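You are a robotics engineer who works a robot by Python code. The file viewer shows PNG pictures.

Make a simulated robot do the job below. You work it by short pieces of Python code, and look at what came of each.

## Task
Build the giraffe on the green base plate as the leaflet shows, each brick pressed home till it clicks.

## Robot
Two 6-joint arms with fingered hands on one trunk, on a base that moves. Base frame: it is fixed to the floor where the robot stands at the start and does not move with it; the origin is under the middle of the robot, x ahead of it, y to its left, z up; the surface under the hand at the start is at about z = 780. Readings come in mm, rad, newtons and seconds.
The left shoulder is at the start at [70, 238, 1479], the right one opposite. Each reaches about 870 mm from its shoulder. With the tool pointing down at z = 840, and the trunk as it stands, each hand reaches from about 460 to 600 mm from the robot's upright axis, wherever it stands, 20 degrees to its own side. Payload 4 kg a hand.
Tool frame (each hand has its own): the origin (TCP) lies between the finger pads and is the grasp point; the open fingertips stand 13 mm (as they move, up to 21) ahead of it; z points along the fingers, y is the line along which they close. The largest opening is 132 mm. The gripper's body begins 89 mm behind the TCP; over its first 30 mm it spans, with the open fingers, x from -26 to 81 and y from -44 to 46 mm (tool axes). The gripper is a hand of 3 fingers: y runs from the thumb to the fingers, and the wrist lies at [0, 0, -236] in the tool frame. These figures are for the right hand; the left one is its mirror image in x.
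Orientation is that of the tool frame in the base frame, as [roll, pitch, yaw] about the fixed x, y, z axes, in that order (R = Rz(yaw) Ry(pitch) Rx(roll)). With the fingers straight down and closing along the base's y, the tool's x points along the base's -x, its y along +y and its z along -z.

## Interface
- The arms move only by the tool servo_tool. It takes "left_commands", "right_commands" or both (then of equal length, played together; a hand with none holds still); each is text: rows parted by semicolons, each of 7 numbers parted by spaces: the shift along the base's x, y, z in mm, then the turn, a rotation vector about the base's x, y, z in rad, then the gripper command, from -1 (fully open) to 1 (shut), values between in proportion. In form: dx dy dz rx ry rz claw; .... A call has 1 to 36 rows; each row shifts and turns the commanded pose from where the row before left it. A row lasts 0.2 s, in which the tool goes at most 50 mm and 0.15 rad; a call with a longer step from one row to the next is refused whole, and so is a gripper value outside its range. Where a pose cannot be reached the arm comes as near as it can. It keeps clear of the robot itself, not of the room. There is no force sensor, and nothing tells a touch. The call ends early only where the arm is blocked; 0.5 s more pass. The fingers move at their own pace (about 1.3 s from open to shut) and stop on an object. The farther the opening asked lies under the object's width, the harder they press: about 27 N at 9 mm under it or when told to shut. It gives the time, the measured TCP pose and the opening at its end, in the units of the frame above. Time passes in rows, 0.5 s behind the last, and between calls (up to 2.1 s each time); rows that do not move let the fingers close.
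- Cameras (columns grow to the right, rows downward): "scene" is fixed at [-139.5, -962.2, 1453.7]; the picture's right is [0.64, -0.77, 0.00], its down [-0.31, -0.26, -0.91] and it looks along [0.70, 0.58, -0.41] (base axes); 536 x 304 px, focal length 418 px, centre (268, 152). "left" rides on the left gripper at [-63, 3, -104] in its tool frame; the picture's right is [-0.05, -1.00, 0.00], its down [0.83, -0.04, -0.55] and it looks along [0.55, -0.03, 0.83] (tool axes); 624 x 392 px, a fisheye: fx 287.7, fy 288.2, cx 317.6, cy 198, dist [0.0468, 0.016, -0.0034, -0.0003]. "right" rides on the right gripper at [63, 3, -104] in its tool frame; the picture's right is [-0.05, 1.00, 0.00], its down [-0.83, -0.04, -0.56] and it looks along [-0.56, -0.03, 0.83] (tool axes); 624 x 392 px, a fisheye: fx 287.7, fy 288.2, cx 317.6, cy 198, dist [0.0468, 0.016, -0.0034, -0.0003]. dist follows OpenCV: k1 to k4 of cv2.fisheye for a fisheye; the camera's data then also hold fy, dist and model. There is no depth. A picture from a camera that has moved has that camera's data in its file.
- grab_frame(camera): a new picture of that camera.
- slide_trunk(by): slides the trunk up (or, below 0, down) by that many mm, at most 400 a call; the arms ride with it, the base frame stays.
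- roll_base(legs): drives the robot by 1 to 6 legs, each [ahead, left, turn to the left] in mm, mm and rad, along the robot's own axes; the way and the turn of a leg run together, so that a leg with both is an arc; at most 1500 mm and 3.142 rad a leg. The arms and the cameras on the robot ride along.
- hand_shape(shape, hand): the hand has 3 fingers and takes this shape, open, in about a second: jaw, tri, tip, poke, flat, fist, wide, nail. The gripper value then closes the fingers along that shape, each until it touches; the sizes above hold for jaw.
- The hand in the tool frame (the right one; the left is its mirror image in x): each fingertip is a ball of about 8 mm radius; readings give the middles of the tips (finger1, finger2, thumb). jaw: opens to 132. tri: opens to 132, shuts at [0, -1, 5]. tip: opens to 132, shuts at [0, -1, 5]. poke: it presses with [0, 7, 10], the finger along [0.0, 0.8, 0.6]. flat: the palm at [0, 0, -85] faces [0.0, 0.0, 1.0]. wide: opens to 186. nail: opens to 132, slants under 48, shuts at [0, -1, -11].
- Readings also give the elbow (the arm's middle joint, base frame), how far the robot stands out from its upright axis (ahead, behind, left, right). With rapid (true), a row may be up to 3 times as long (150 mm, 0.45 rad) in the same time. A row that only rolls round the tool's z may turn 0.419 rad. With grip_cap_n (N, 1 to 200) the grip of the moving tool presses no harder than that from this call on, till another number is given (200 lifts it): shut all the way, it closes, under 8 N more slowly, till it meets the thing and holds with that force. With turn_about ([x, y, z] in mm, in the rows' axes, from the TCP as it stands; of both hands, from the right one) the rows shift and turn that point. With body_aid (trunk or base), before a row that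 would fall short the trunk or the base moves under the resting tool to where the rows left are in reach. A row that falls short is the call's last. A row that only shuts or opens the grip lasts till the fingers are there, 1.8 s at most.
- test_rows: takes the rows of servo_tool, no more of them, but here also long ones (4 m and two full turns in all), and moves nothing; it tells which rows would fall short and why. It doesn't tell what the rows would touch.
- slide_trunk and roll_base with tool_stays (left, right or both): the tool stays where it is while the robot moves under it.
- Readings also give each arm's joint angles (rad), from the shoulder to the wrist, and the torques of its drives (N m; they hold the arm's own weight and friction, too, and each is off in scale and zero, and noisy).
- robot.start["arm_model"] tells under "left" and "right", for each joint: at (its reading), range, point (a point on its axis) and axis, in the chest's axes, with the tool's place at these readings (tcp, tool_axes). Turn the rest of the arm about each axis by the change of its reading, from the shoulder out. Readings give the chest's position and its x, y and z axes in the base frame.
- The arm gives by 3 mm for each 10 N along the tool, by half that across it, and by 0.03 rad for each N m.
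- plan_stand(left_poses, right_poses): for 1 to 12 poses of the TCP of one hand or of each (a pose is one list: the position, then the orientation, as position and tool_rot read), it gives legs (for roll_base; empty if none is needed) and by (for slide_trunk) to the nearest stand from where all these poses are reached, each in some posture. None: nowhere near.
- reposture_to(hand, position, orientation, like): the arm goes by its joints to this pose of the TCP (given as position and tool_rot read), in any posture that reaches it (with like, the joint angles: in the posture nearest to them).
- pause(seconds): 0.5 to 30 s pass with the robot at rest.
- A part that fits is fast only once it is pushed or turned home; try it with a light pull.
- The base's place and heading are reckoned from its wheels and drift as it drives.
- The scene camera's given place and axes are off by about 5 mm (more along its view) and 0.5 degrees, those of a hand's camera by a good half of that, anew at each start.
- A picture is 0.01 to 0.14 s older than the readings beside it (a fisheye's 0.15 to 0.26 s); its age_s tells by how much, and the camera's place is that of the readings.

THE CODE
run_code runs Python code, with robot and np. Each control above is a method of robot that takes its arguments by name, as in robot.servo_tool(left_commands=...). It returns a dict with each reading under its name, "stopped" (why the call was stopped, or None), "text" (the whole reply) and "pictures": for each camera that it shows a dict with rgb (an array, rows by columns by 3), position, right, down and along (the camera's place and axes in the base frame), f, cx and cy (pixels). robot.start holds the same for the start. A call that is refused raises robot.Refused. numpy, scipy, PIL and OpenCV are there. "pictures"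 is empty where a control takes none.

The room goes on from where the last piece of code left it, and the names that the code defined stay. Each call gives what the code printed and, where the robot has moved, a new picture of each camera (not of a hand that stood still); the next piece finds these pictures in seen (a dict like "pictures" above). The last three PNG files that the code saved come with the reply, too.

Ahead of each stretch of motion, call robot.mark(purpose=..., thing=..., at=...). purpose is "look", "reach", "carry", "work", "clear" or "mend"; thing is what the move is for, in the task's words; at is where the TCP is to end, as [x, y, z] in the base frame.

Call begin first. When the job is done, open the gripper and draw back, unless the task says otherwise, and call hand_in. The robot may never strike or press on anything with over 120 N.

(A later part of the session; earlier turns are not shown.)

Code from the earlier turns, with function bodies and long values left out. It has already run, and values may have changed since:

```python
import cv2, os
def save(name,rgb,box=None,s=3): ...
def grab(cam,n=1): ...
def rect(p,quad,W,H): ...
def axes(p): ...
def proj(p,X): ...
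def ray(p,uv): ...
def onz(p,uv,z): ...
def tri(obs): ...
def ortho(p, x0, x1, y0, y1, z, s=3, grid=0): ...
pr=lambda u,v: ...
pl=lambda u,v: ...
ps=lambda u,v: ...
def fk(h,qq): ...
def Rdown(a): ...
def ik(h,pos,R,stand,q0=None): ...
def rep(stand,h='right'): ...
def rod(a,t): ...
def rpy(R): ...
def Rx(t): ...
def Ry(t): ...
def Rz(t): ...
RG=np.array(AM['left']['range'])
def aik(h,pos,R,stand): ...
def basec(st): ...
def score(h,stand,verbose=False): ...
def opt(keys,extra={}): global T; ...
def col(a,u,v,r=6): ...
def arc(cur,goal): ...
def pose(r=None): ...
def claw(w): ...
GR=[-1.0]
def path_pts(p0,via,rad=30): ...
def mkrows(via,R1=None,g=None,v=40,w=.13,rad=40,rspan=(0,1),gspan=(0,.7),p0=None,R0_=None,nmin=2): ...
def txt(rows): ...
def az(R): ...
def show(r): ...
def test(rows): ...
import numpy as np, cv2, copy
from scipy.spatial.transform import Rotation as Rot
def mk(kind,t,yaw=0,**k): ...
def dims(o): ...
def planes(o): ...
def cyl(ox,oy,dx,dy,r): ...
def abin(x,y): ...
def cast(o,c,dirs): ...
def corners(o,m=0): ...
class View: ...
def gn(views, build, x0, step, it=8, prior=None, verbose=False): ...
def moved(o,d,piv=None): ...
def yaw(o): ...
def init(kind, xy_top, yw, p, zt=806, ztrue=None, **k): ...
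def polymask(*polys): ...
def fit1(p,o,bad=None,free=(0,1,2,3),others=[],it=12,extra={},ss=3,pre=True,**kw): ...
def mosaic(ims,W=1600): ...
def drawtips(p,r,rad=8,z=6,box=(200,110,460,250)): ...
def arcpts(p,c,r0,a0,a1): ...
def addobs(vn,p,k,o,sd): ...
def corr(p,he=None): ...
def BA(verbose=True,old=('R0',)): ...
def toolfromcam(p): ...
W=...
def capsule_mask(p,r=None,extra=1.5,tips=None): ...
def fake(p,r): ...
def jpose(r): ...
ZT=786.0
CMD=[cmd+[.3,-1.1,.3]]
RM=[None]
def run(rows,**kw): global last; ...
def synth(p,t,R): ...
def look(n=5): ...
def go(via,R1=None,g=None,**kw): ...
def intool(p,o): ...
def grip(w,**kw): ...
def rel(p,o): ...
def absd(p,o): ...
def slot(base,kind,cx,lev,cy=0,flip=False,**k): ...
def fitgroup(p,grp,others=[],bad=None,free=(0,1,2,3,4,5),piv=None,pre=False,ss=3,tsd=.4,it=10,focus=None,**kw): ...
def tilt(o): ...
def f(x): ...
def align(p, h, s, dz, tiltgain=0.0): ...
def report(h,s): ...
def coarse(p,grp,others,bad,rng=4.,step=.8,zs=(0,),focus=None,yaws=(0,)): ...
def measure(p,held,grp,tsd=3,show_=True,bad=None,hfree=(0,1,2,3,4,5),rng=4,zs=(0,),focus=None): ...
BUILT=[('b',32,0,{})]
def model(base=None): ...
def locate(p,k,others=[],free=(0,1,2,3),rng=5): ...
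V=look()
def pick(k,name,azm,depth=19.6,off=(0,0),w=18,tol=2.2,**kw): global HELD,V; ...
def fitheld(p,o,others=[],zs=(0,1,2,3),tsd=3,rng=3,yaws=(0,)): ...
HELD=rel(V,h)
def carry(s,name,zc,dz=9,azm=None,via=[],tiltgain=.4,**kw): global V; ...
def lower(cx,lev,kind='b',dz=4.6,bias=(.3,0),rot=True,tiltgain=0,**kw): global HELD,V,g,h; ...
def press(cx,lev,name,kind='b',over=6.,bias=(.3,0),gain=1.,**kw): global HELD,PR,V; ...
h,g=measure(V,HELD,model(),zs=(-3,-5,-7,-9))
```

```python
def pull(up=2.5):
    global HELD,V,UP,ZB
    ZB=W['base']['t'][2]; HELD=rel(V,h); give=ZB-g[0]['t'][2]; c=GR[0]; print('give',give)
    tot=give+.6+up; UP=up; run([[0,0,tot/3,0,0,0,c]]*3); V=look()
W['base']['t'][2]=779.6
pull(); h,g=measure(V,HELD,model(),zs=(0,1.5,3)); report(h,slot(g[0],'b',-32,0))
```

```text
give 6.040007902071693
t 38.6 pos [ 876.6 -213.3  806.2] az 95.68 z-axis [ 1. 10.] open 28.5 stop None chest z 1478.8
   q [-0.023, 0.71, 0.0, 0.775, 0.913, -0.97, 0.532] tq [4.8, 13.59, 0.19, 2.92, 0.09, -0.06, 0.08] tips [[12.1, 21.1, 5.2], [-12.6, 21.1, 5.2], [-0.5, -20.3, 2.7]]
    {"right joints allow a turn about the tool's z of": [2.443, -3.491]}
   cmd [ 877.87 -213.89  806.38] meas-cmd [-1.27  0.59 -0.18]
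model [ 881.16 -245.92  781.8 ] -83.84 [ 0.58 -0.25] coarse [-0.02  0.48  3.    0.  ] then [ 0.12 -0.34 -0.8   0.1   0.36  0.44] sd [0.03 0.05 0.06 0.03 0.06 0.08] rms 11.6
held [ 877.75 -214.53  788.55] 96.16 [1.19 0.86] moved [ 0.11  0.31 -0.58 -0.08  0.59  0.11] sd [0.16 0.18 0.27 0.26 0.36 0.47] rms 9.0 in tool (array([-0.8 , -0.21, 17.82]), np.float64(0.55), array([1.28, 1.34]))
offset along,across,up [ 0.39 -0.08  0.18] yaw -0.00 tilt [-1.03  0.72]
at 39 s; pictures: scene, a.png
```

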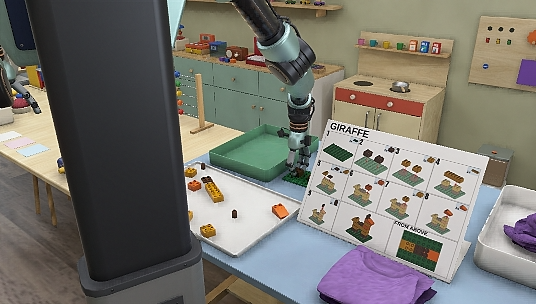

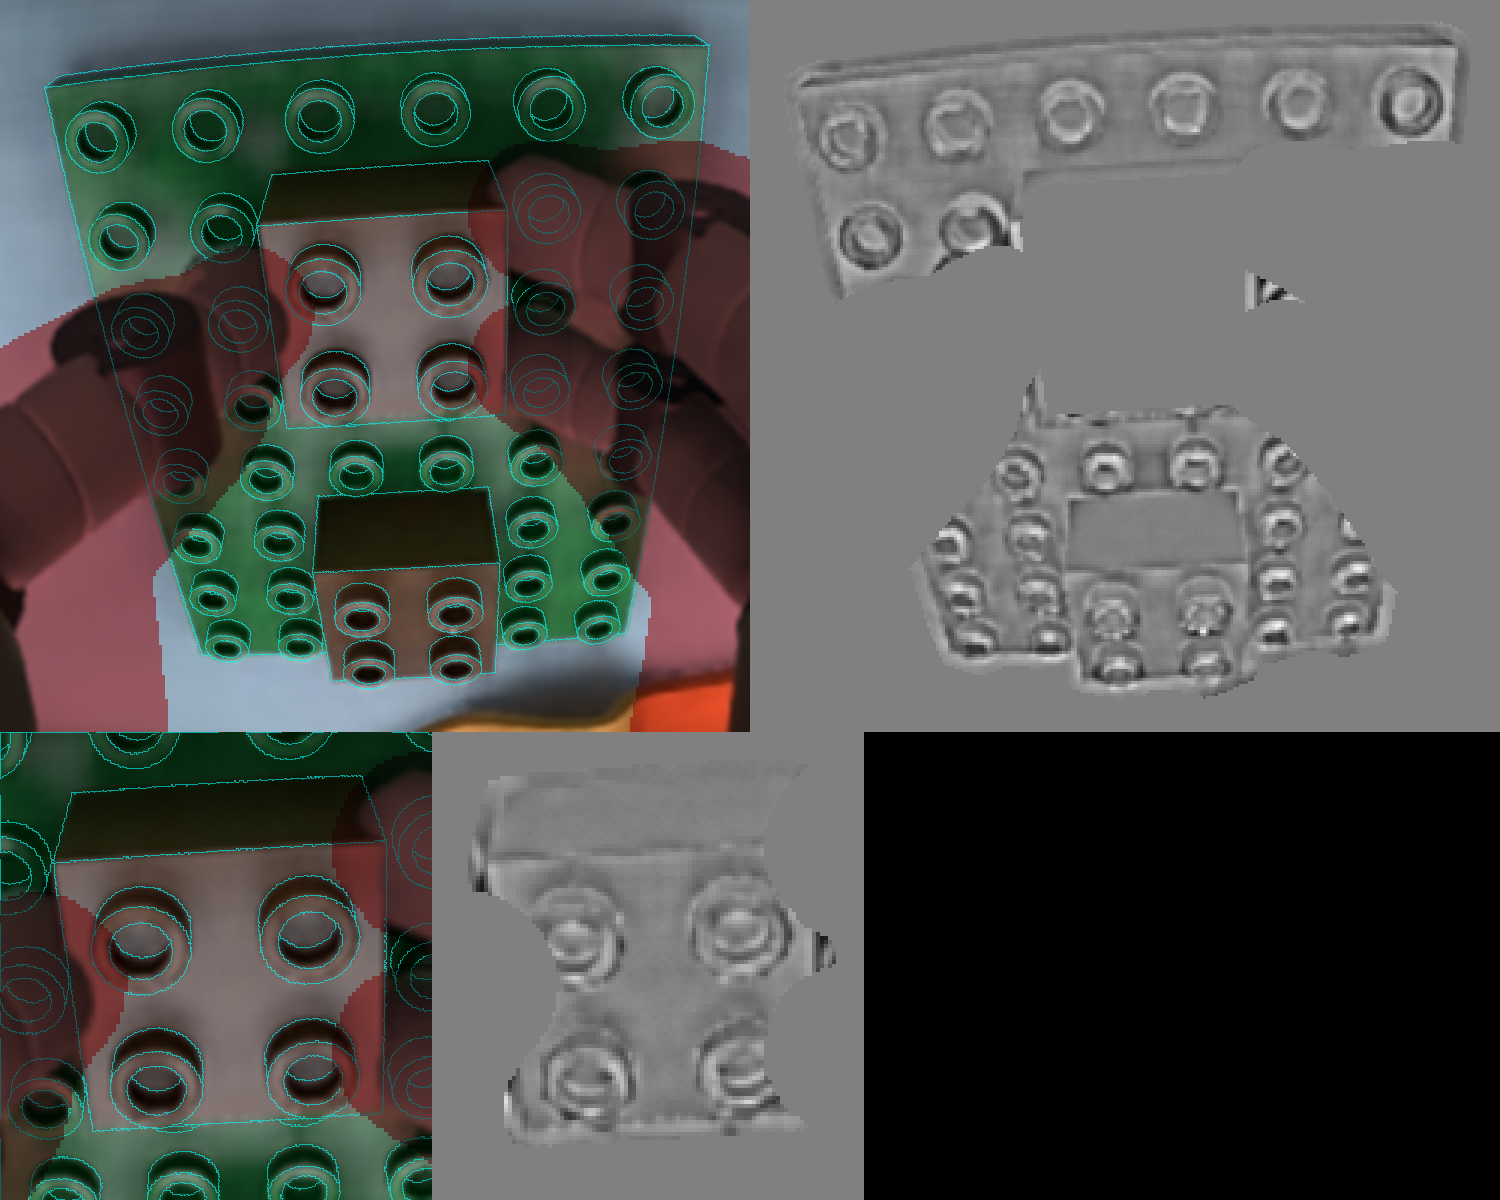

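```python
def release(name,w=47,zrest=779.6):
    c=GR[0]; dz=g[0]['t'][2]-zrest+.3
    W['base']=dict(g[0],t=np.r_[g[0]['t'][:2],zrest],R=Rz(np.radians(yaw(g[0]))))
    robot.mark(purpose='clear',thing=name,at=(CMD[0]-[0,0,dz]).tolist())
    run([[0,0,-dz*.6,0,0,0,c],[0,0,-dz*.4,0,0,0,c],[0,0,0,0,0,0,claw(w)]])
def over(k,name,azm,zc=868,zh=843,off=(0,0),via=[],g=None,**kw):
    global V
    p=CMD[0]; R1=Rdown(azm); tgt=np.r_[(W[k]['t']-R1@[off[0],off[1],0])[:2],zh]; u=(p-tgt)[:2]; u/=np.linalg.norm(u)
    rows=go([[p[0],p[1],zc]]+via+[[tgt[0]+20*u[0],tgt[1]+20*u[1],min(zc,zh+30)],tgt],R1,g,rad=kw.pop('rad',32),rspan=kw.pop('rspan',(.15,.9)),**kw)
    r=robot.test_rows(right_commands=txt(rows))['text']
    if not r.startswith('every row is in reach'): print(r); return False
    robot.mark(purpose='reach',thing=name,at=tgt.tolist()); run(rows); V=look(); return True
def pick(k,name,azm,depth=19.2,off=(0,0),w=18,tol=2.4,**kw):
    global HELD,V,h
    o=W[k]; R1=Rdown(azm); tgt=o['t']+[0,0,depth]-R1@[off[0],off[1],0]
    robot.mark(purpose='reach',thing=name,at=tgt.tolist())
    run(go([tgt],R1,v=13,rspan=(0,.6)))
    V=look(); o=locate(V,k,free=(0,1,2) if o['kind']=='horn' else (0,1,2,3),rng=3); e=intool(V,o)[0]-[off[0],off[1],depth]
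    if np.abs(e).max()>tol or LRMS>16: print('NOT CLOSED',e); return False
    grip(w,**kw); V=look(); h=fitheld(V,o); HELD=rel(V,h); return True
def locate(p,k,others=[],free=(0,1,2,3),rng=5,zs=(-2,0,2)):
    global LRMS
    bad=capsule_mask(p,p['r']); ot=[W[j] for j in others]
    g,d=coarse(p,[W[k]],ot,bad,rng=rng,zs=zs); g,v,x,sd=fitgroup(p,g,ot,bad,free=free,it=14); o=g[0]; LRMS=v.rms
    print(k,o['t'],'%.2f'%yaw(o),'moved',o['t']-W[k]['t'],'sd',sd,'rms %.1f'%v.rms,'in tool',intool(p,o)); W[k]=o; save('c.png',v.overlay([o]+ot,4),None,1); return o
def show(r):
    p,R=pose(r); print('t',r['time'],'pos',p,'az %.2f'%az(R),'open',r['right_opening'],'stop',r['stopped'],'chest z',r['chest position'][2],'tq',r['right_joint torques'][:6],'tips',r['right_fingertips'])
    ex={k:v for k,v in r.items() if k not in robot.start and 'allow a turn' not in k}
    if ex: print('   ',ex)
release('second brown 2x2 brick'); BUILT.append(('b',-32,0,{}))
if over('y1','yellow 2x2 brick',31.6): locate(V,'y1')
```

```text
t 40.5 pos [ 877.1 -213.7  803.9] az 95.68 open 47.0 stop None chest z 1478.8 tq [4.65, 12.92, 0.22, 2.73, 0.04, -0.01] tips [[11.9, 31.8, 5.3], [-12.3, 31.7, 4.9], [0.5, -30.1, 2.8]]
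   cmd [ 877.87 -213.89  803.88] meas-cmd [-0.77  0.19  0.02]
right hand would fall short: row 16, 17 (row 16: the arm would meet the robot's body; short by 11.0 mm and 0.0 rad; no clear posture reaches the last pose from here; it does with the base 71.0 mm ahead and 71.0 to the left; it does with the tool turned by [0.227, 0.14, 0.0] rad about the base axes; with body_aid the robot looks for a place from which the rows are in reach)
right fingertips at the last pose, as now bent (base frame): [[486.0, -157.0, 838.0], [466.0, -169.0, 838.0], [444.0, -110.0, 840.0]]
at 40 s; pictures: scene, right
```

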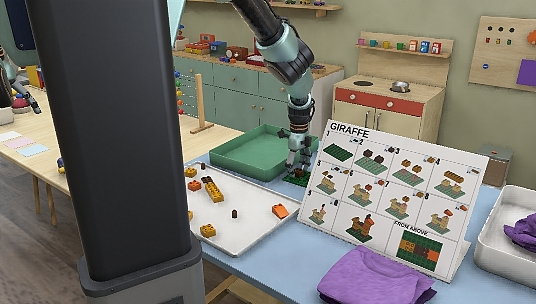

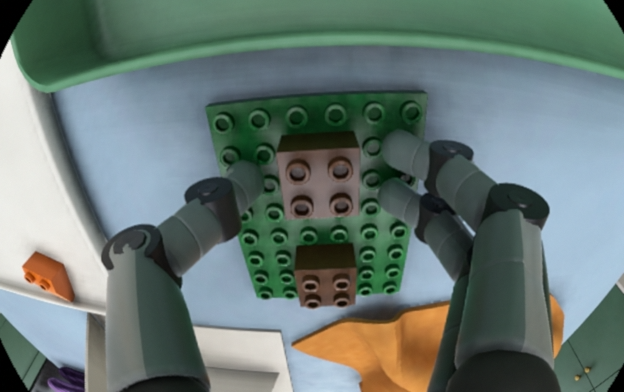

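```python
def tp(pos,azm,via=None):
    p=CMD[0]; rv=Rot.from_matrix(Rdown(azm)@RM[0].T).as_rotvec(); mid=np.array([650,-150,870.])
    rows=[list(mid-p)+list(rv)+[GR[0]],list(np.array(pos)-mid)+[0,0,0,GR[0]]]
    return robot.test_rows(right_commands=txt(rows))['text'].split('\n')[0][:330]
for k,a in (('y1',31.6),('y1',121.6),('y2',162),('y2',72),('y3',108),('long',65),('sad',66),('or',89),('tail',150),('h2',90),('head',72)):
    for z in (805,835):
        print(k,a,z,tp([*W[k]['t'][:2],z],a))
```

```text
y1 31.6 805 every row is in reach
y1 31.6 835 right hand would fall short: row 2 (row 2: the arm would meet the robot's body; short by 9.0 mm and 0.0 rad; no clear posture reaches the last pose from here; it does with the base 71.0 mm ahead and 71.0 to the left; it does with the tool turned by [0.227, 0.14, 0.0] rad about the base axes; with body_aid the robot looks for a p
y1 121.6 805 every row is in reach
y1 121.6 835 right hand would fall short: row 2 (row 2: the arm would meet the robot's body; short by 9.0 mm and 0.0 rad; no clear posture reaches the last pose from here; it does with the base 71.0 mm ahead and 71.0 to the left; it does with the tool turned by [-0.14, 0.227, 0.0] rad about the base axes; with body_aid the robot looks for a 
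y2 162 805 every row is in reach
y2 162 835 every row is in reach
y2 72 805 every row is in reach
y2 72 835 every row is in reach
y3 108 805 every row is in reach
y3 108 835 every row is in reach
long 65 805 every row is in reach
long 65 835 every row is in reach
sad 66 805 every row is in reach
sad 66 835 every row is in reach
or 89 805 every row is in reach
or 89 835 every row is in reach
tail 150 805 right hand would fall short: row 2 (row 2: the arm would meet the robot's body; short by 39.0 mm and 0.0 rad; no clear posture reaches the last pose from here; it does with the base 71.0 mm ahead and 71.0 to the left; it does with the tool turned by [-0.07, 0.244, 0.0] rad about the base axes; with body_aid the robot looks for a
tail 150 835 right hand would fall short: row 2 (row 2: the arm would meet the robot's body; short by 45.0 mm and 0.0 rad; no clear posture reaches the last pose from here; it does with the base 71.0 mm ahead and 71.0 to the left; it does with the tool turned by [-0.07, 0.244, 0.0] rad about the base axes; with body_aid the robot looks for a
h2 90 805 every row is in reach
h2 90 835 every row is in reach
head 72 805 every row is in reach
head 72 835 every row is in reach
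at 40 s; pictures: scene
```

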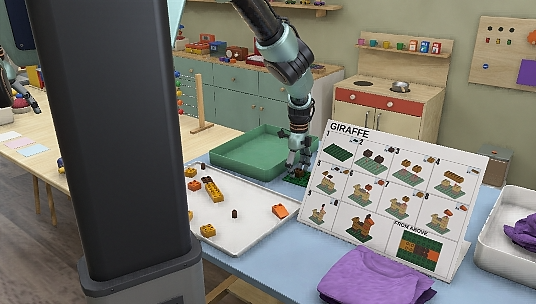

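```python
cur=(205.9-3.8*.33,-286.6-3.8*.94,1.233,1478.5)
rt=np.array([np.sin(1.233),-np.cos(1.233),0])
for pos,sh in (([460,-135,805],0),([460,-135,835],9),([455,2,805],39),([455,2,835],45)):
    print(aik('right',np.array(pos)+sh*rt,Rdown(90),cur)[0])
RG[1,0]=-0.17
def P3(k,z=805): return (*W[k]['t'][:2],z)
TA={'y1':(P3('y1'),32),'y2':(P3('y2'),162),'long':(P3('long'),65),'sad':(P3('sad',800),66),'tail':(P3('tail',800),150),'or':(P3('or'),89),'y3':(P3('y3'),108),'head':(P3('head'),72),'h1':(P3('h1'),90),'h2':(P3('h2'),90),
 'pl0':((878,-214,815),96),'pl1':((884,-278,815),96),'tailp':((877,-206,885),96),'neck':((884,-278,925),96),'top':((884,-270,955),96),'tailhi':((490,-15,880),130)}
opt(['y1','y2','long','sad','tail','pl0','pl1','tailp','tailhi'])
opt(['or','y3','head','h1','h2','neck','top'])
T={k:TA[k] for k in ['y1','y2','long','sad','tail','pl0','pl1','tailp','tailhi','or','y3','neck']}
for hd in (1.4,1.45,1.5):
    st=(cur[0],cur[1],hd,1478); print(st); score('right',st,True)
```

```text
[-0.49 -0.15  0.    1.68 -0.15 -1.19  1.21]
[-0.53 -0.14  0.    1.81 -0.13 -1.28  1.2 ]
[-0.11 -0.15  0.    1.39 -0.15 -1.28  1.26]
[-0.15 -0.15  0.    1.52 -0.15 -1.38  1.24]
[ 121.06 -298.3     1.3  1380.98] 0.17767057876192038 175.2532363209403
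y1 0.32 [-0.53  0.22  0.    2.03  0.19 -1.49  2.41] [ 0.28 -1.62] [ 400. -441. 1097.]
y2 0.19 [-0.87  0.39  0.    2.15  0.26 -1.25  0.26] [ 0.55 -1.32] [ 432. -527. 1167.]
long 0.56 [-0.3   0.61  0.    1.72  0.59 -1.39  1.82] [ 0.75 -1.45] [ 533. -391. 1122.]
sad 0.44 [ 0.07  0.49  0.    1.35  0.49 -1.44  1.61] [ 0.57 -1.57] [ 528. -288. 1102.]
tail 0.18 [-0.12  0.01  0.    1.71  0.01 -1.59  0.25] [ 0.01 -1.75] [ 370. -302. 1060.]
pl0 0.18 [-0.04  0.97  0.    0.77  1.16 -1.12  0.47] [ 1.14 -1.12] [ 630. -344. 1199.]
pl1 0.18 [-0.24  1.05  0.    0.77  1.38 -1.03  0.38] [ 1.27 -0.94] [ 634. -378. 1219.]
tailp 0.27 [-0.32  1.21  0.    1.07  1.41 -1.12  0.67] [ 1.21 -1.12] [ 656. -382. 1264.]
tailhi 0.18 [-0.13  0.18  0.    1.96  0.19 -1.82  0.67] [ 0.18 -1.82] [ 422. -320. 1065.]
[ 127.36 -107.66    0.85 1442.9 ] 0.24623953981831848 56.16484529147664
or 0.31 [-0.1   0.14  0.    1.49  0.14 -1.4   0.86] [ 0.17 -1.55] [ 386. -241. 1125.]
y3 0.25 [ 0.22  0.08  0.    1.13  0.08 -1.35  0.51] [ 0.09 -1.52] [ 437. -152. 1138.]
head 0.25 [-0.67  0.89  0.    1.45  0.98 -0.82  1.03] [ 1.17 -0.7 ] [ 475. -452. 1268.]
h1 0.36 [-0.68  0.62  0.    1.76  0.55 -1.04  0.98] [ 0.81 -1.06] [ 400. -439. 1222.]
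h2 0.25 [ 0.41  0.15  0.    0.85  0.14 -1.26  0.75] [ 0.16 -1.46] [ 489. -125. 1165.]
neck 0.25 [ 0.17  0.93  0.    0.84  0.96 -1.3   0.16] [ 0.93 -1.3 ] [ 588. -333. 1261.]
top 0.39 [ 0.12  0.99  0.    0.97  1.02 -1.36  0.24] [ 0.99 -1.36] [ 588. -349. 1273.]
(204.64600000000002, -290.172, 1.4, 1478)
y1 0.12 [-0.59 -0.04  0.    1.74 -0.04 -1.16  2.4 ] [-0.05 -1.29] [ 412. -408. 1195.]
y2 0.16 [-0.85 -0.    0.    1.82 -0.   -0.97  0.14] [-0.01 -1.08] [ 412. -477. 1243.]
long 0.53 [-0.4   0.36  0.    1.56  0.36 -1.17  1.83] [ 0.45 -1.28] [ 548. -367. 1190.]
sad 0.53 [-0.08  0.36  0.    1.25  0.39 -1.2   1.7 ] [ 0.43 -1.34] [ 563. -274. 1177.]
tail 0.04 [-0.19 -0.11  0.    1.46 -0.11 -1.26  0.37] [-0.13 -1.42] [ 412. -287. 1160.]
pl0 0.24 [-0.31  0.84  0.    0.83  1.21 -0.86  0.57] [ 1.01 -0.83] [ 680. -338. 1266.]
pl1 0.21 [-0.45  0.87  0.    0.81  1.41 -0.77  0.43] [ 1.06 -0.7 ] [ 683. -364. 1280.]
tailp 0.51 [-0.64  1.09  0.    1.2   1.39 -0.81  0.84] [ 1.09 -0.81] [ 721. -371. 1342.]
tailhi 0.16 [-0.3  -0.01  0.    1.81 -0.01 -1.51  0.7 ] [-0.01 -1.51] [ 436. -324. 1163.]
or 0.42 [-0.17  0.25  0.    1.42  0.26 -1.25  1.38] [ 0.3 -1.4] [ 525. -298. 1167.]
y3 0.44 [ 0.14  0.27  0.    1.05  0.29 -1.22  0.94] [ 0.32 -1.38] [ 548. -203. 1177.]
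neck -0.24 [-1.39  1.57  0.    1.33  2.49 -0.3   0.35] [ 1.57 -0.3 ] [ 768. -310. 1448.]
(204.64600000000002, -290.172, 1.45, 1478)
y1 0.16 [-0.62 -0.01  0.    1.76 -0.01 -1.14  2.46] [-0.01 -1.28] [ 427. -408. 1199.]
y2 0.18 [-0.87  0.01  0.    1.82  0.01 -0.95  0.2 ] [ 0.02 -1.05] [ 426. -474. 1249.]
long 0.58 [-0.45  0.41  0.    1.58  0.41 -1.13  1.89] [ 0.51 -1.23] [ 563. -364. 1200.]
sad 0.58 [-0.14  0.41  0.    1.28  0.44 -1.17  1.75] [ 0.49 -1.3 ] [ 575. -274. 1183.]
tail 0.09 [-0.23 -0.07  0.    1.49 -0.07 -1.26  0.41] [-0.08 -1.42] [ 423. -288. 1160.]
pl0 0.24 [-0.39  0.86  0.    0.83  1.31 -0.81  0.56] [ 1.05 -0.76] [ 684. -329. 1274.]
pl1 0.2 [-0.52  0.88  0.    0.79  1.51 -0.73  0.4 ] [ 1.07 -0.64] [ 686. -353. 1287.]
tailp 0.39 [-0.76  1.14  0.    1.2   1.52 -0.72  0.82] [ 1.14 -0.72] [ 729. -354. 1359.]
tailhi 0.22 [-0.33  0.05  0.    1.84  0.04 -1.51  0.76] [ 0.05 -1.51] [ 455. -326. 1166.]
or 0.47 [-0.22  0.3   0.    1.45  0.31 -1.23  1.43] [ 0.36 -1.37] [ 538. -298. 1173.]
y3 0.49 [ 0.08  0.32  0.    1.1   0.35 -1.21  0.98] [ 0.38 -1.37] [ 557. -205. 1178.]
neck -0.34 [-1.5   1.57  0.    1.32  2.85 -0.26  0.06] [ 1.57 -0.26] [ 768. -285. 1448.]
(204.64600000000002, -290.172, 1.5, 1478)
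y1 0.19 [-0.65  0.02  0.    1.77  0.02 -1.12  2.52] [ 0.03 -1.25] [ 441. -406. 1205.]
y2 0.15 [-0.9   0.03  0.    1.82  0.02 -0.92  0.25] [ 0.03 -1.02] [ 439. -469. 1256.]
long 0.56 [-0.51  0.45  0.    1.6   0.45 -1.09  1.95] [ 0.57 -1.17] [ 578. -360. 1212.]
sad 0.63 [-0.2   0.46  0.    1.31  0.5  -1.14  1.79] [ 0.55 -1.25] [ 587. -273. 1191.]
tail 0.14 [-0.26 -0.02  0.    1.52 -0.02 -1.26  0.45] [-0.03 -1.41] [ 435. -289. 1161.]
pl0 0.22 [-0.47  0.88  0.    0.82  1.42 -0.77  0.53] [ 1.07 -0.69] [ 688. -320. 1282.]
pl1 0.17 [-0.58  0.88  0.    0.76  1.62 -0.7   0.35] [ 1.07 -0.59] [ 687. -341. 1292.]
tailp 0.28 [-0.87  1.17  0.    1.19  1.65 -0.63  0.78] [ 1.17 -0.63] [ 735. -334. 1374.]
tailhi 0.28 [-0.37  0.11  0.    1.87  0.1  -1.49  0.83] [ 0.11 -1.49] [ 475. -327. 1171.]
or 0.52 [-0.28  0.35  0.    1.47  0.36 -1.2   1.48] [ 0.42 -1.33] [ 552. -297. 1180.]
y3 0.55 [ 0.03  0.38  0.    1.14  0.4  -1.2   1.02] [ 0.44 -1.34] [ 567. -207. 1181.]
neck -0.45 [-1.6   1.57  0.    1.3  -3.02 -0.27 -0.29] [ 1.57 -0.27] [ 766. -261. 1448.]
at 40 s; pictures: none, as the robot has not moved
```

```python
if over('y2','yellow 2x2 brick',162): locate(V,'y2')
```

```text
t 44.4 pos [ 453.4 -236.4  844.7] az 161.75 open 46.9 stop None chest z 1479.9 tq [-5.12, -1.55, 0.11, 5.77, -0.06, 0.01] tips [[12.1, 30.7, 5.0], [-11.7, 31.0, 5.3], [-0.1, -33.1, 3.6]]
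   cmd [ 453.81 -236.61  843.  ] meas-cmd [-0.41  0.21  1.7 ]
y2 [ 454.69 -237.62  785.7 ] -18.12 moved [ 0.88 -1.01 -1.1 ] sd [0.15 0.08 0.38 0.23] rms 10.9 in tool (array([-0.94, -0.7 , 57.3 ]), np.float64(0.15), array([-0.22,  0.03]))
at 44 s; pictures: scene, right, c.png
```

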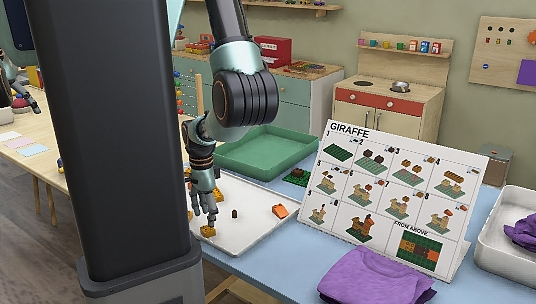

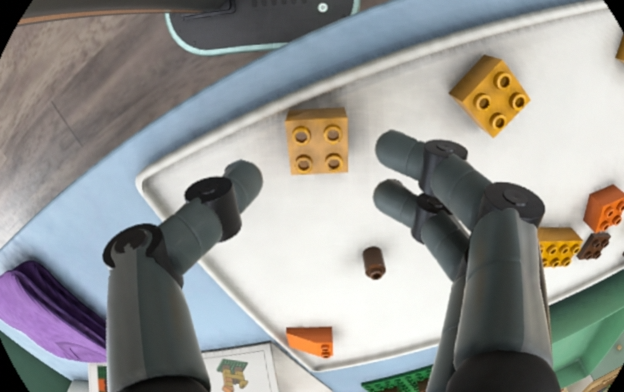

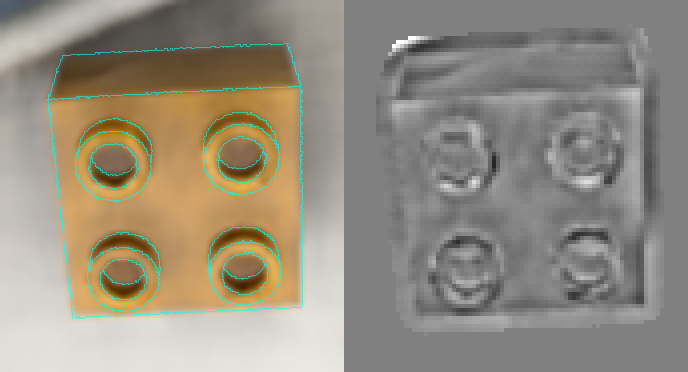

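```python
if pick('y2','yellow 2x2 brick',161.9,depth=17):
    if carry(slot(W['base'],'b',32,1),'yellow 2x2 brick',872):
        h,g=measure(V,HELD,model(),zs=(-2,0,2)); report(h,slot(g[0],'b',32,1))
```

```text
t 46.3 pos [ 454.7 -237.6  803.9] az 161.75 open 46.9 stop None chest z 1479.9 tq [-3.73, -0.34, 0.15, 4.92, 0.11, 0.01] tips [[12.1, 30.7, 5.0], [-11.7, 31.0, 5.3], [-0.1, -33.1, 3.6]]
   cmd [ 454.69 -237.62  802.7 ] meas-cmd [0.01 0.02 1.2 ]
y2 [ 455.05 -236.85  785.2 ] -18.11 moved [ 0.36  0.77 -0.49] sd [0.12 0.06 0.22 0.18] rms 11.2 in tool (array([-0.01,  0.84, 17.5 ]), np.float64(0.21), array([-0.28,  0.01]))
t 47.4 pos [ 454.6 -237.6  803.8] az 161.75 open 28.2 stop None chest z 1479.9 tq [-4.03, -1.02, 0.13, 5.14, 0.02, -0.01] tips [[11.7, 21.2, 4.6], [-11.4, 22.7, 5.2], [0.1, -20.3, 2.6]]
   cmd [ 454.69 -237.62  802.7 ] meas-cmd [-0.09  0.02  1.1 ]
held (array([ 0.58,  0.52, 15.93]), np.float64(0.36), array([0.57, 1.95])) sd [0.16 0.14 0.22 0.21 0.37 0.31] rms 10.8
t 52.0 pos [ 883.4 -277.2  828.8] az 96.31 open 28.0 stop None chest z 1478.7 tq [1.77, 13.84, 0.14, 2.05, -0.05, -0.06] tips [[11.6, 20.9, 4.7], [-11.4, 22.7, 5.2], [-0.8, -20.7, 2.2]]
   cmd [ 883.92 -278.45  830.12] meas-cmd [-0.52  1.25 -1.32]
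model [ 881.22 -246.63  781.39] -83.88 [0.09 0.05] coarse [ 0.02 -0.43  2.    0.  ] then [ 0.05 -0.28 -0.21 -0.04 -0.05  0.09] sd [0.03 0.04 0.09 0.05 0.14 0.13] rms 9.4
held [ 883.95 -277.85  813.94] -83.34 [1.06 0.32] moved [-0.68 -0.16 -0.27  0.05 -0.    0.07] sd [0.12 0.13 0.22 0.2  0.28 0.34] rms 9.4 in tool (array([ 0.49, -0.17, 16.19]), np.float64(0.4), array([0.57, 2.01]))
offset along,across,up [-0.64 -0.68  6.92] yaw 0.54 tilt [-0.17  0.99]
at 52 s; pictures: scene, right, c.png, b.png, a.png
```

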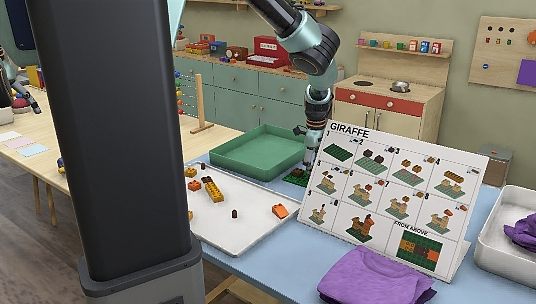

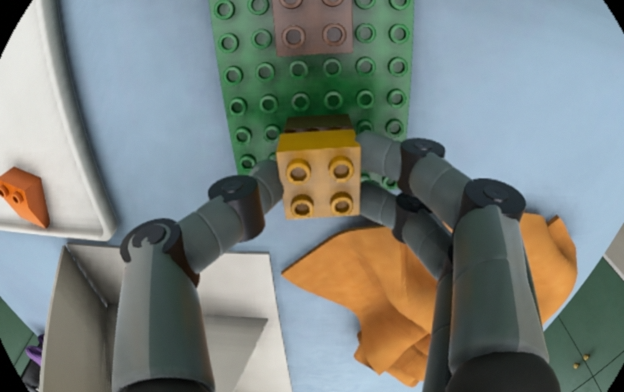

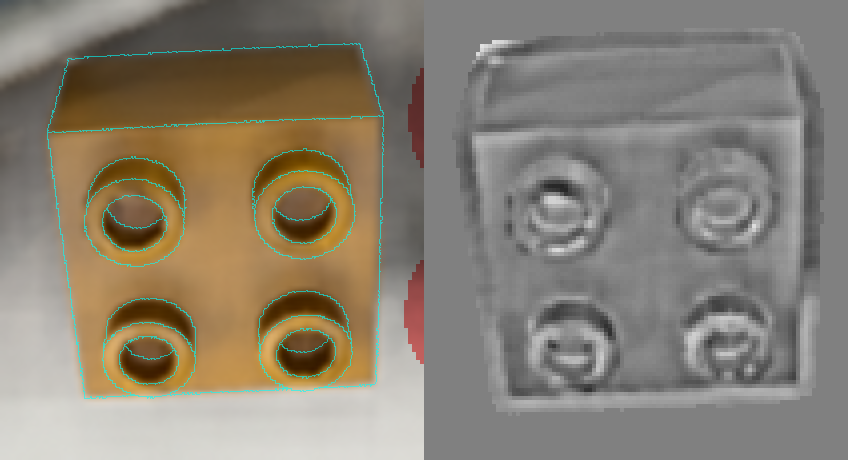

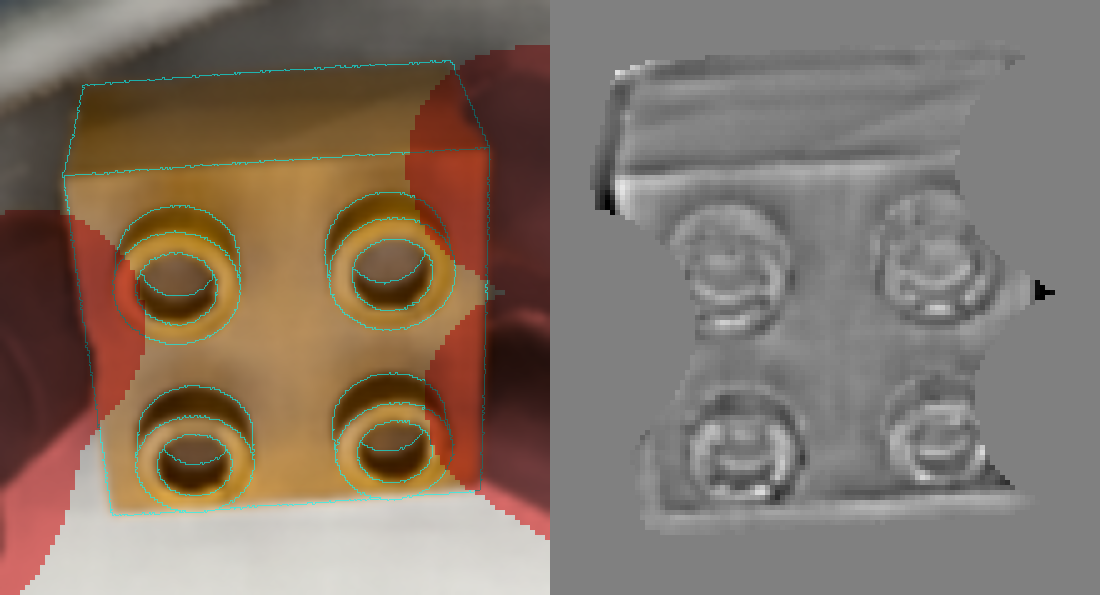

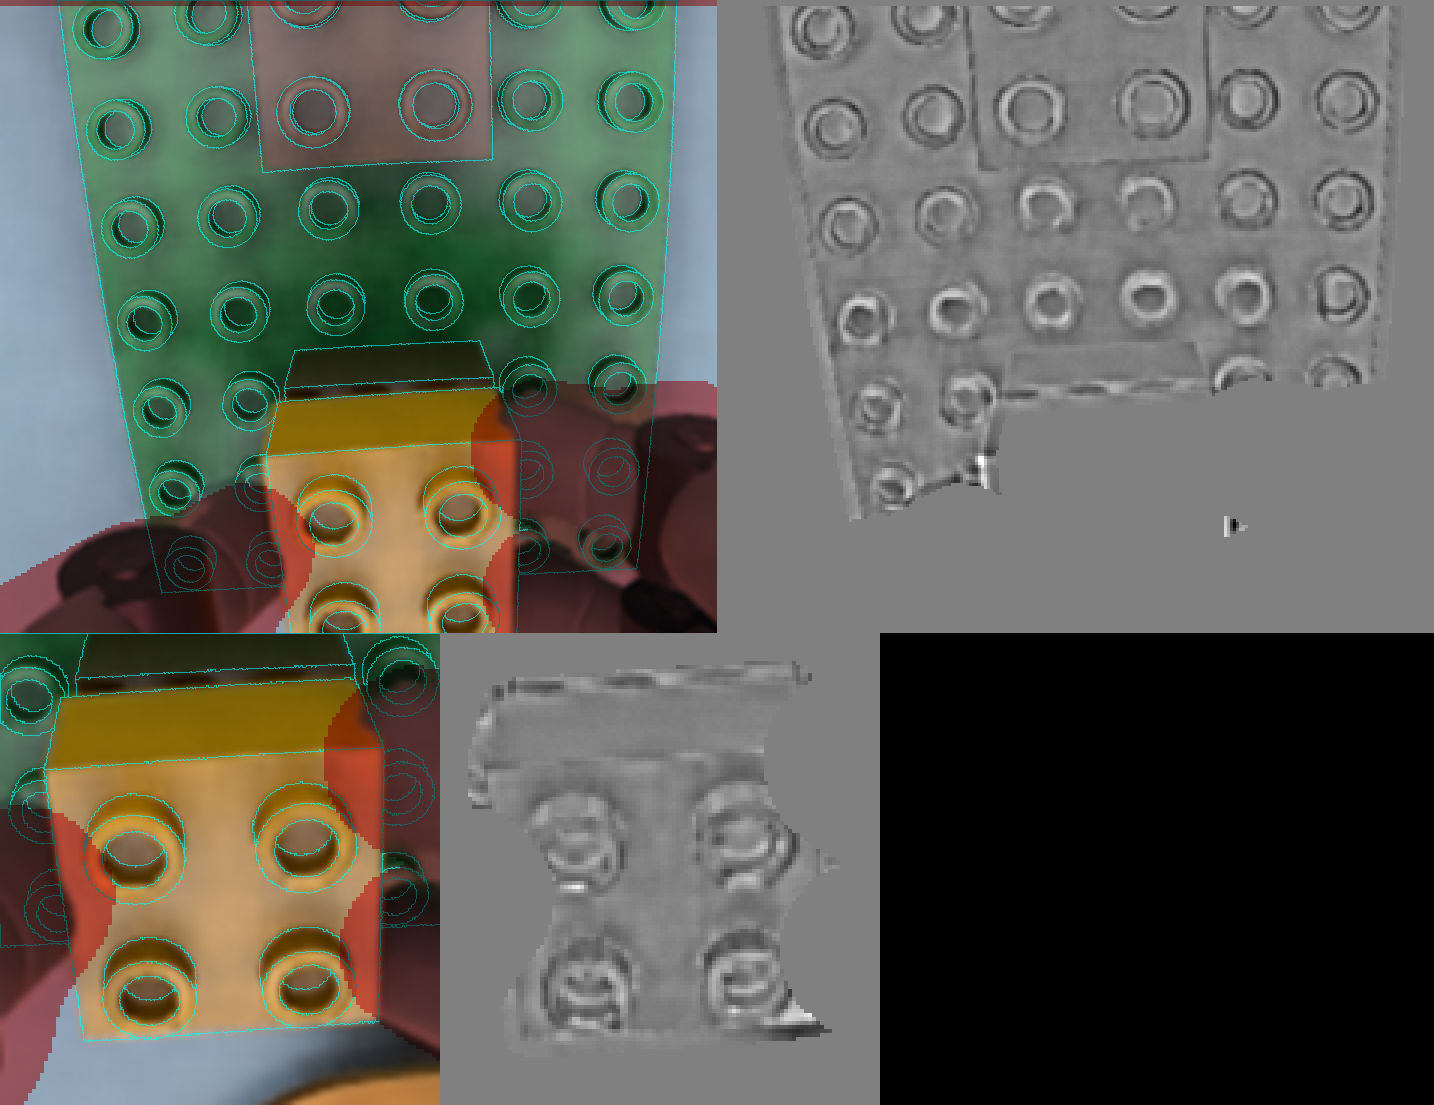

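```python
def seat(cx,lev,name,kind='b',bias=(.15,0),over_=6.,tiltgain=.7,mk_={},lim=1.2,dopull=True,mz={},**kw):
    global h,g
    lower(cx,lev,kind,bias=bias,tiltgain=tiltgain,**mk_)
    h,g=measure(V,HELD,model(),zs=(-1.5,0,1.5),rng=3,**mz); e=report(h,slot(g[0],kind,cx,lev,**mk_))
    if np.abs(e[:2]-bias).max()>lim: print('OFF'); return False
    press(cx,lev,name,kind,over=over_,bias=bias,**mk_); z0=W['base']['t'][2]
    h,g=measure(V,HELD,model(),zs=(-over_+3,-over_+1,-over_-1,-over_-3),rng=3,**mz); e=report(h,slot(g[0],kind,cx,lev,**mk_))
    if e[2]>.7 or not dopull: print('STOP after press'); return False
    W['base']['t'][2]=ZR[0]; pull()
    h,g=measure(V,HELD,model(),zs=(0,1.5,3),rng=3,**mz); e=report(h,slot(g[0],kind,cx,lev,**mk_)); print('plate lifted',g[0]['t'][2]-ZR[0]); return e[2]<.7
ZR=[779.8]
print(seat(32,1,'yellow 2x2 brick'))
```

```text
t 52.6 pos [ 883.9 -278.8  828.5] az 95.57 open 28.0 stop None chest z 1478.7 tq [1.64, 12.94, 0.16, 1.77, 0.08, 0.1] tips [[11.6, 20.9, 4.7], [-11.4, 22.7, 5.2], [-0.8, -20.7, 2.2]]
   cmd [ 884.48 -279.22  827.8 ] meas-cmd [-0.58  0.42  0.7 ]
model [ 882.69 -246.87  779.14] -84.17 [-0.18 -0.15] coarse [ 1.25  0.04 -1.5   0.  ] then [ 0.22 -0.28 -0.75 -0.29  0.2  -0.27] sd [0.03 0.03 0.09 0.05 0.14 0.13] rms 9.0
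held [ 884.65 -278.49  811.73] -84.09 [0.35 0.06] moved [ 0.05  0.06  0.12  0.07  0.01 -0.41] sd [0.11 0.12 0.22 0.18 0.27 0.33] rms 9.1 in tool (array([ 0.55, -0.11, 16.07]), np.float64(0.46), array([0.59, 1.61]))
offset along,across,up [-0.41 -1.15  7.06] yaw 0.08 tilt [-0.15  0.54]
t 54.2 pos [ 884.9 -278.1  821.6] az 95.63 open 28.4 stop None chest z 1478.6 tq [0.88, 8.3, 0.15, 0.28, -0.06, 0.09] tips [[11.9, 21.1, 3.6], [-11.9, 21.0, 4.1], [-0.8, -20.7, 2.2]]
   cmd [ 885.7  -279.65  814.74] meas-cmd [-0.8   1.55  6.86]
model [ 882.1  -247.05  774.2 ] -83.68 [-0.03  0.06] coarse [-0.39 -0.01 -5.    0.  ] then [-0.19 -0.17  0.05  0.5  -0.21  0.15] sd [0.03 0.03 0.08 0.05 0.13 0.12] rms 9.3
held [ 885.63 -279.4   799.46] -83.72 [-0.17  1.11] moved [-0.29 -0.46  0.79  0.24 -0.98 -0.33] sd [0.13 0.17 0.23 0.21 0.33 0.36] rms 8.5 in tool (array([ 0.13, -0.43, 15.27]), np.float64(0.7), array([1.6 , 1.37]))
offset along,across,up [ 0.57 -0.04 -0.37] yaw -0.04 tilt [-1.06 -0.03]
give 5.603784135121373
t 55.2 pos [ 884.2 -279.5  823.8] az 95.45 open 28.4 stop None chest z 1480.0 tq [1.79, 13.98, 0.17, 2.13, -0.07, -0.06] tips [[11.9, 21.1, 3.6], [-11.9, 21.0, 4.1], [-0.2, -21.3, 3.9]]
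   cmd [ 885.7  -279.65  823.44] meas-cmd [-1.5   0.15  0.36]
model [ 882.56 -247.04  782.01] -84.06 [-0.4   0.07] coarse [0. 0. 3. 0.] then [-0.13 -0.18 -0.79  0.11 -0.22 -0.22] sd [0.03 0.03 0.08 0.05 0.13 0.12] rms 8.7
held [ 885.58 -279.2   807.44] -84.12 [-0.46  0.74] moved [ 0.02  0.21 -0.73 -0.25  0.42 -0.59] sd [0.13 0.17 0.23 0.21 0.34 0.36] rms 8.3 in tool (array([ 0.33, -0.39, 16.  ]), np.float64(0.45), array([1.23, 0.75]))
offset along,across,up [ 0.34 -0.15 -0.23] yaw -0.06 tilt [-0.67  0.01]
plate lifted 2.2070891481928356
True
at 55 s; pictures: scene, right, a.png
```

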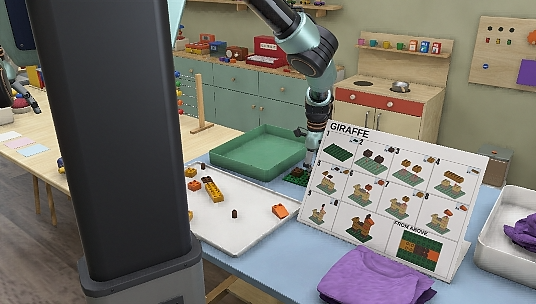

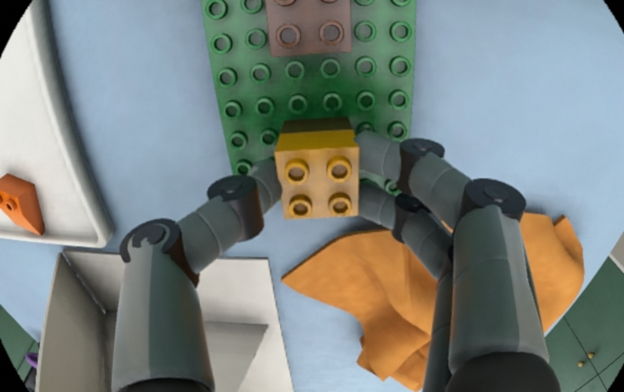

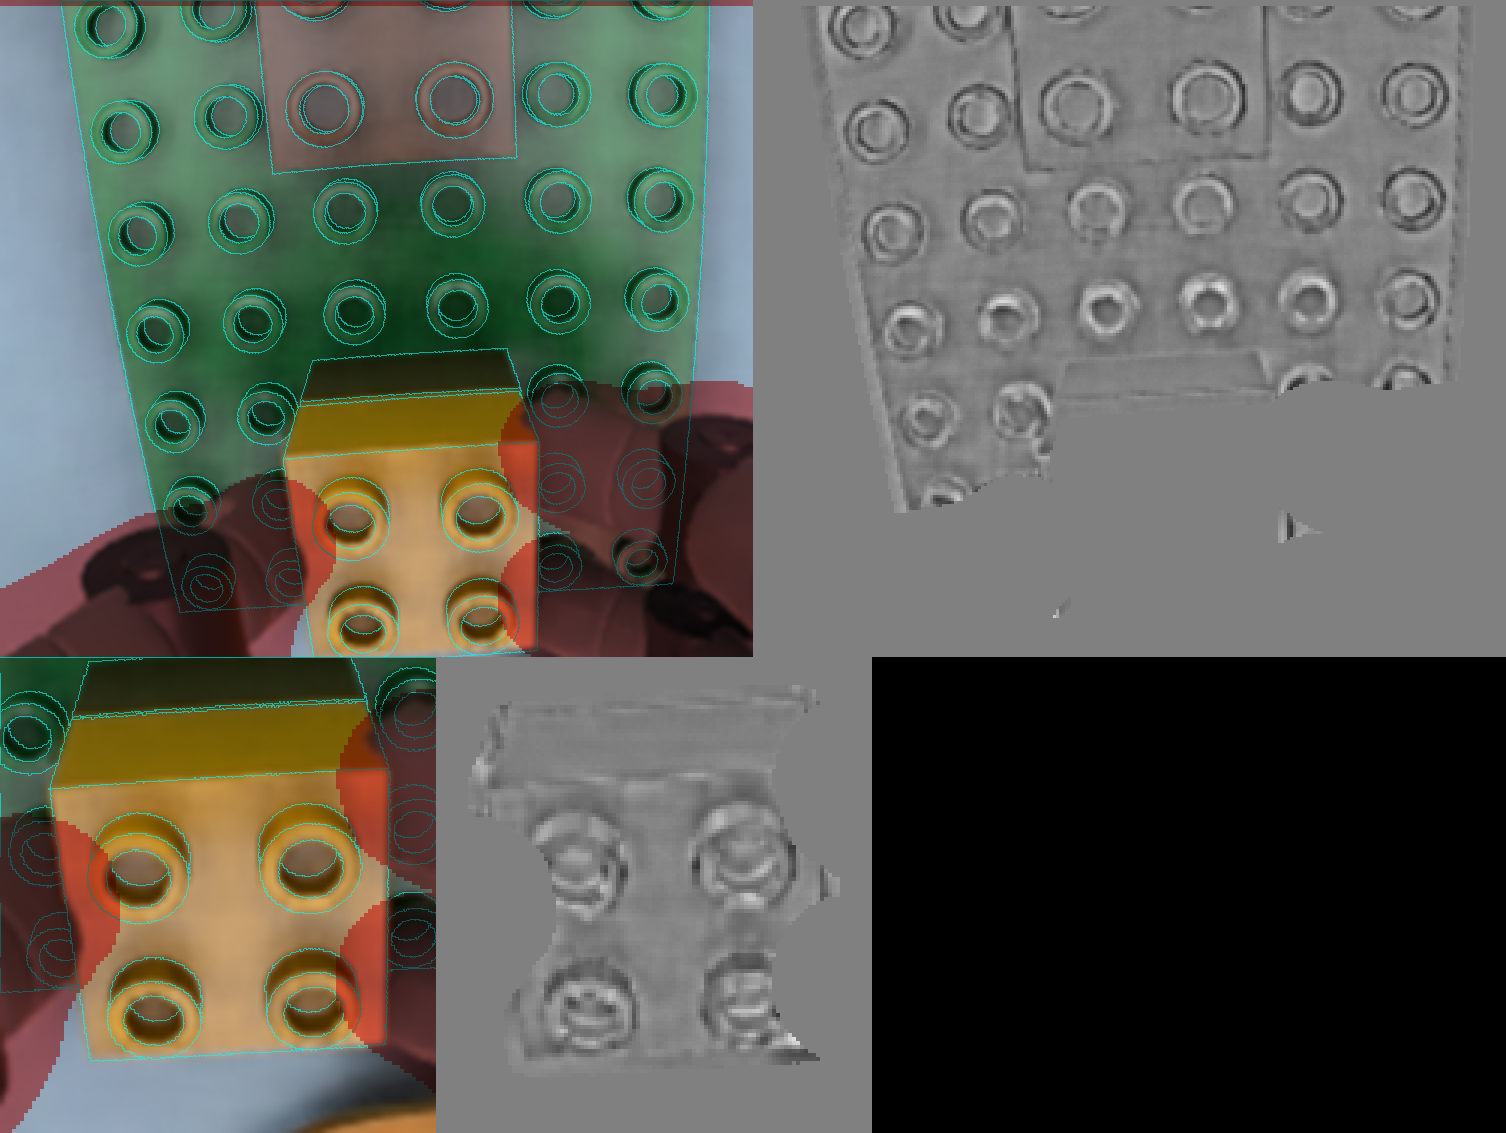

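```python
release('yellow 2x2 brick',zrest=ZR[0]); BUILT.append(('b',32,1,{}))
W['y3']['t']=np.array([644.7,66.6,ZT]); W['h2']['t']=np.array([705.9,70.9,ZT]); W['sad']['t']=np.array([654.7,-5.3,ZT]); W['or']['t']=np.array([593.1,-15.3,ZT]); W['tail']['t']=np.array([454.9,2.2,ZT])
if over('y3','second yellow 2x2 brick',18,zc=878,via=[[760,-200,878]]): locate(V,'y3')
```

```text
t 56.8 pos [ 884.8 -280.1  819.7] az 95.45 open 46.9 stop None chest z 1480.1 tq [2.52, 13.46, 0.15, 1.61, 0.0, 0.03] tips [[11.3, 31.0, 4.7], [-12.0, 30.8, 5.2], [-0.5, -32.3, 3.6]]
   cmd [ 885.7  -279.65  820.93] meas-cmd [-0.9  -0.45 -1.23]
t 61.5 pos [644.4  66.5 842.9] az 18.11 open 47.2 stop None chest z 1479.5 tq [11.08, 2.55, 0.15, 6.0, 0.06, 0.06] tips [[11.3, 31.0, 4.7], [-12.0, 30.8, 5.2], [-0.5, -32.3, 3.6]]
   cmd [644.7  66.6 843. ] meas-cmd [-0.3 -0.1 -0.1]
y3 [644.39  66.27 785.27] 18.49 moved [-0.31 -0.33 -0.73] sd [0.16 0.07 0.42 0.24] rms 8.4 in tool (array([-0.6 , -0.15, 57.73]), np.float64(0.42), array([0.19, 0.37]))
at 62 s; pictures: scene, right, c.png
```

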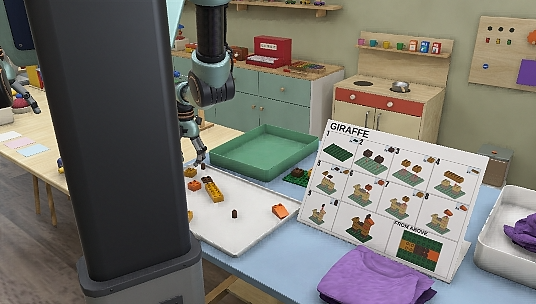

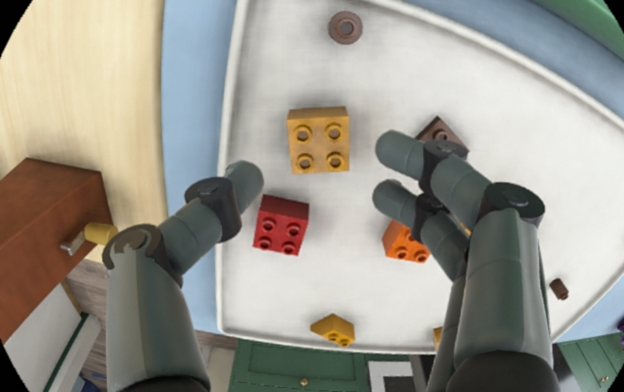

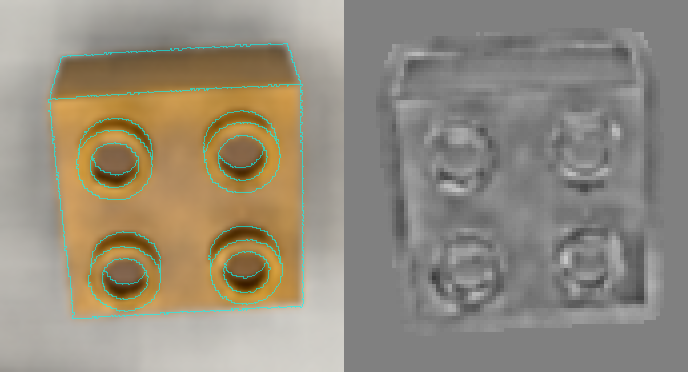

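```python
locate(V,'h2',free=(0,1,2)); locate(V,'tail')
if pick('y3','second yellow 2x2 brick',18.4,depth=17):
    if carry(slot(W['base'],'b',-32,1),'second yellow 2x2 brick',880,dz=10):
        h,g=measure(V,HELD,model(),zs=(-2,0,2)); report(h,slot(g[0],'b',-32,1))
os.remove('b.png'); os.remove('c.png')
```

```text
h2 [704.72  70.81 790.24] 0.00 moved [-1.18 -0.09  4.24] sd [0.09 0.14 0.93] rms 8.6 in tool (array([58.19, 14.26, 53.05]), np.float64(-18.06), array([0.19, 0.37]))
tail [453.02   0.46 784.05] 150.44 moved [-1.88 -1.74 -1.95] sd [0.31 0.19 0.25 0.82] rms 11.9 in tool (array([-202.94,    3.07,   58.29]), np.float64(42.38), array([0.19, 0.37]))
t 63.0 pos [643.9  66.3 802.6] az 18.56 open 47.2 stop None chest z 1479.5 tq [11.85, 2.32, 0.16, 5.61, 0.1, 0.1] tips [[11.3, 31.0, 4.7], [-12.0, 30.8, 5.2], [-0.5, -32.3, 3.6]]
   cmd [644.39  66.27 802.27] meas-cmd [-0.49  0.03  0.33]
y3 [643.2   66.36 785.66] 18.45 moved [-1.18  0.1   0.4 ] sd [0.14 0.06 0.24 0.21] rms 10.6 in tool (array([-1.06, -0.45, 16.61]), np.float64(-0.06), array([-0.12, -0.04]))
t 64.1 pos [644.3  66.3 802.6] az 18.56 open 28.7 stop None chest z 1479.5 tq [11.36, 1.85, 0.12, 5.92, -0.01, -0.04] tips [[11.9, 21.7, 4.7], [-11.8, 21.4, 5.4], [0.4, -21.3, 2.7]]
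   cmd [644.39  66.27 802.27] meas-cmd [-0.09  0.03  0.33]
held (array([-1.93,  0.25, 15.13]), np.float64(0.18), array([1.03, 1.53])) sd [0.15 0.13 0.24 0.22 0.39 0.31] rms 8.8
t 69.0 pos [ 877.6 -213.6  831.7] az 95.40 open 28.7 stop None chest z 1479.6 tq [3.91, 13.39, 0.15, 3.34, -0.05, -0.08] tips [[11.9, 21.7, 4.7], [-11.8, 21.4, 5.4], [0.4, -21.3, 2.7]]
   cmd [ 878.66 -213.44  830.54] meas-cmd [-1.06 -0.16  1.16]
model [ 881.94 -245.95  780.53] -84.01 [0.11 0.08] coarse [-0.47  1.4   2.    0.  ] then [-0.16 -0.31 -1.27  0.05 -0.08  0.11] sd [0.04 0.05 0.06 0.04 0.07 0.08] rms 11.3
held [ 879.18 -214.97  815.53] 95.47 [0.85 0.34] moved [-0.1   0.21  0.14 -0.05  0.21  0.16] sd [0.09 0.1  0.13 0.15 0.19 0.27] rms 9.4 in tool (array([-1.71,  0.17, 15.  ]), np.float64(0.12), array([0.81, 1.66]))
offset along,across,up [0.94 0.42 9.45] yaw -0.52 tilt [-0.18  0.76]
at 69 s; pictures: scene, right, a.png
```

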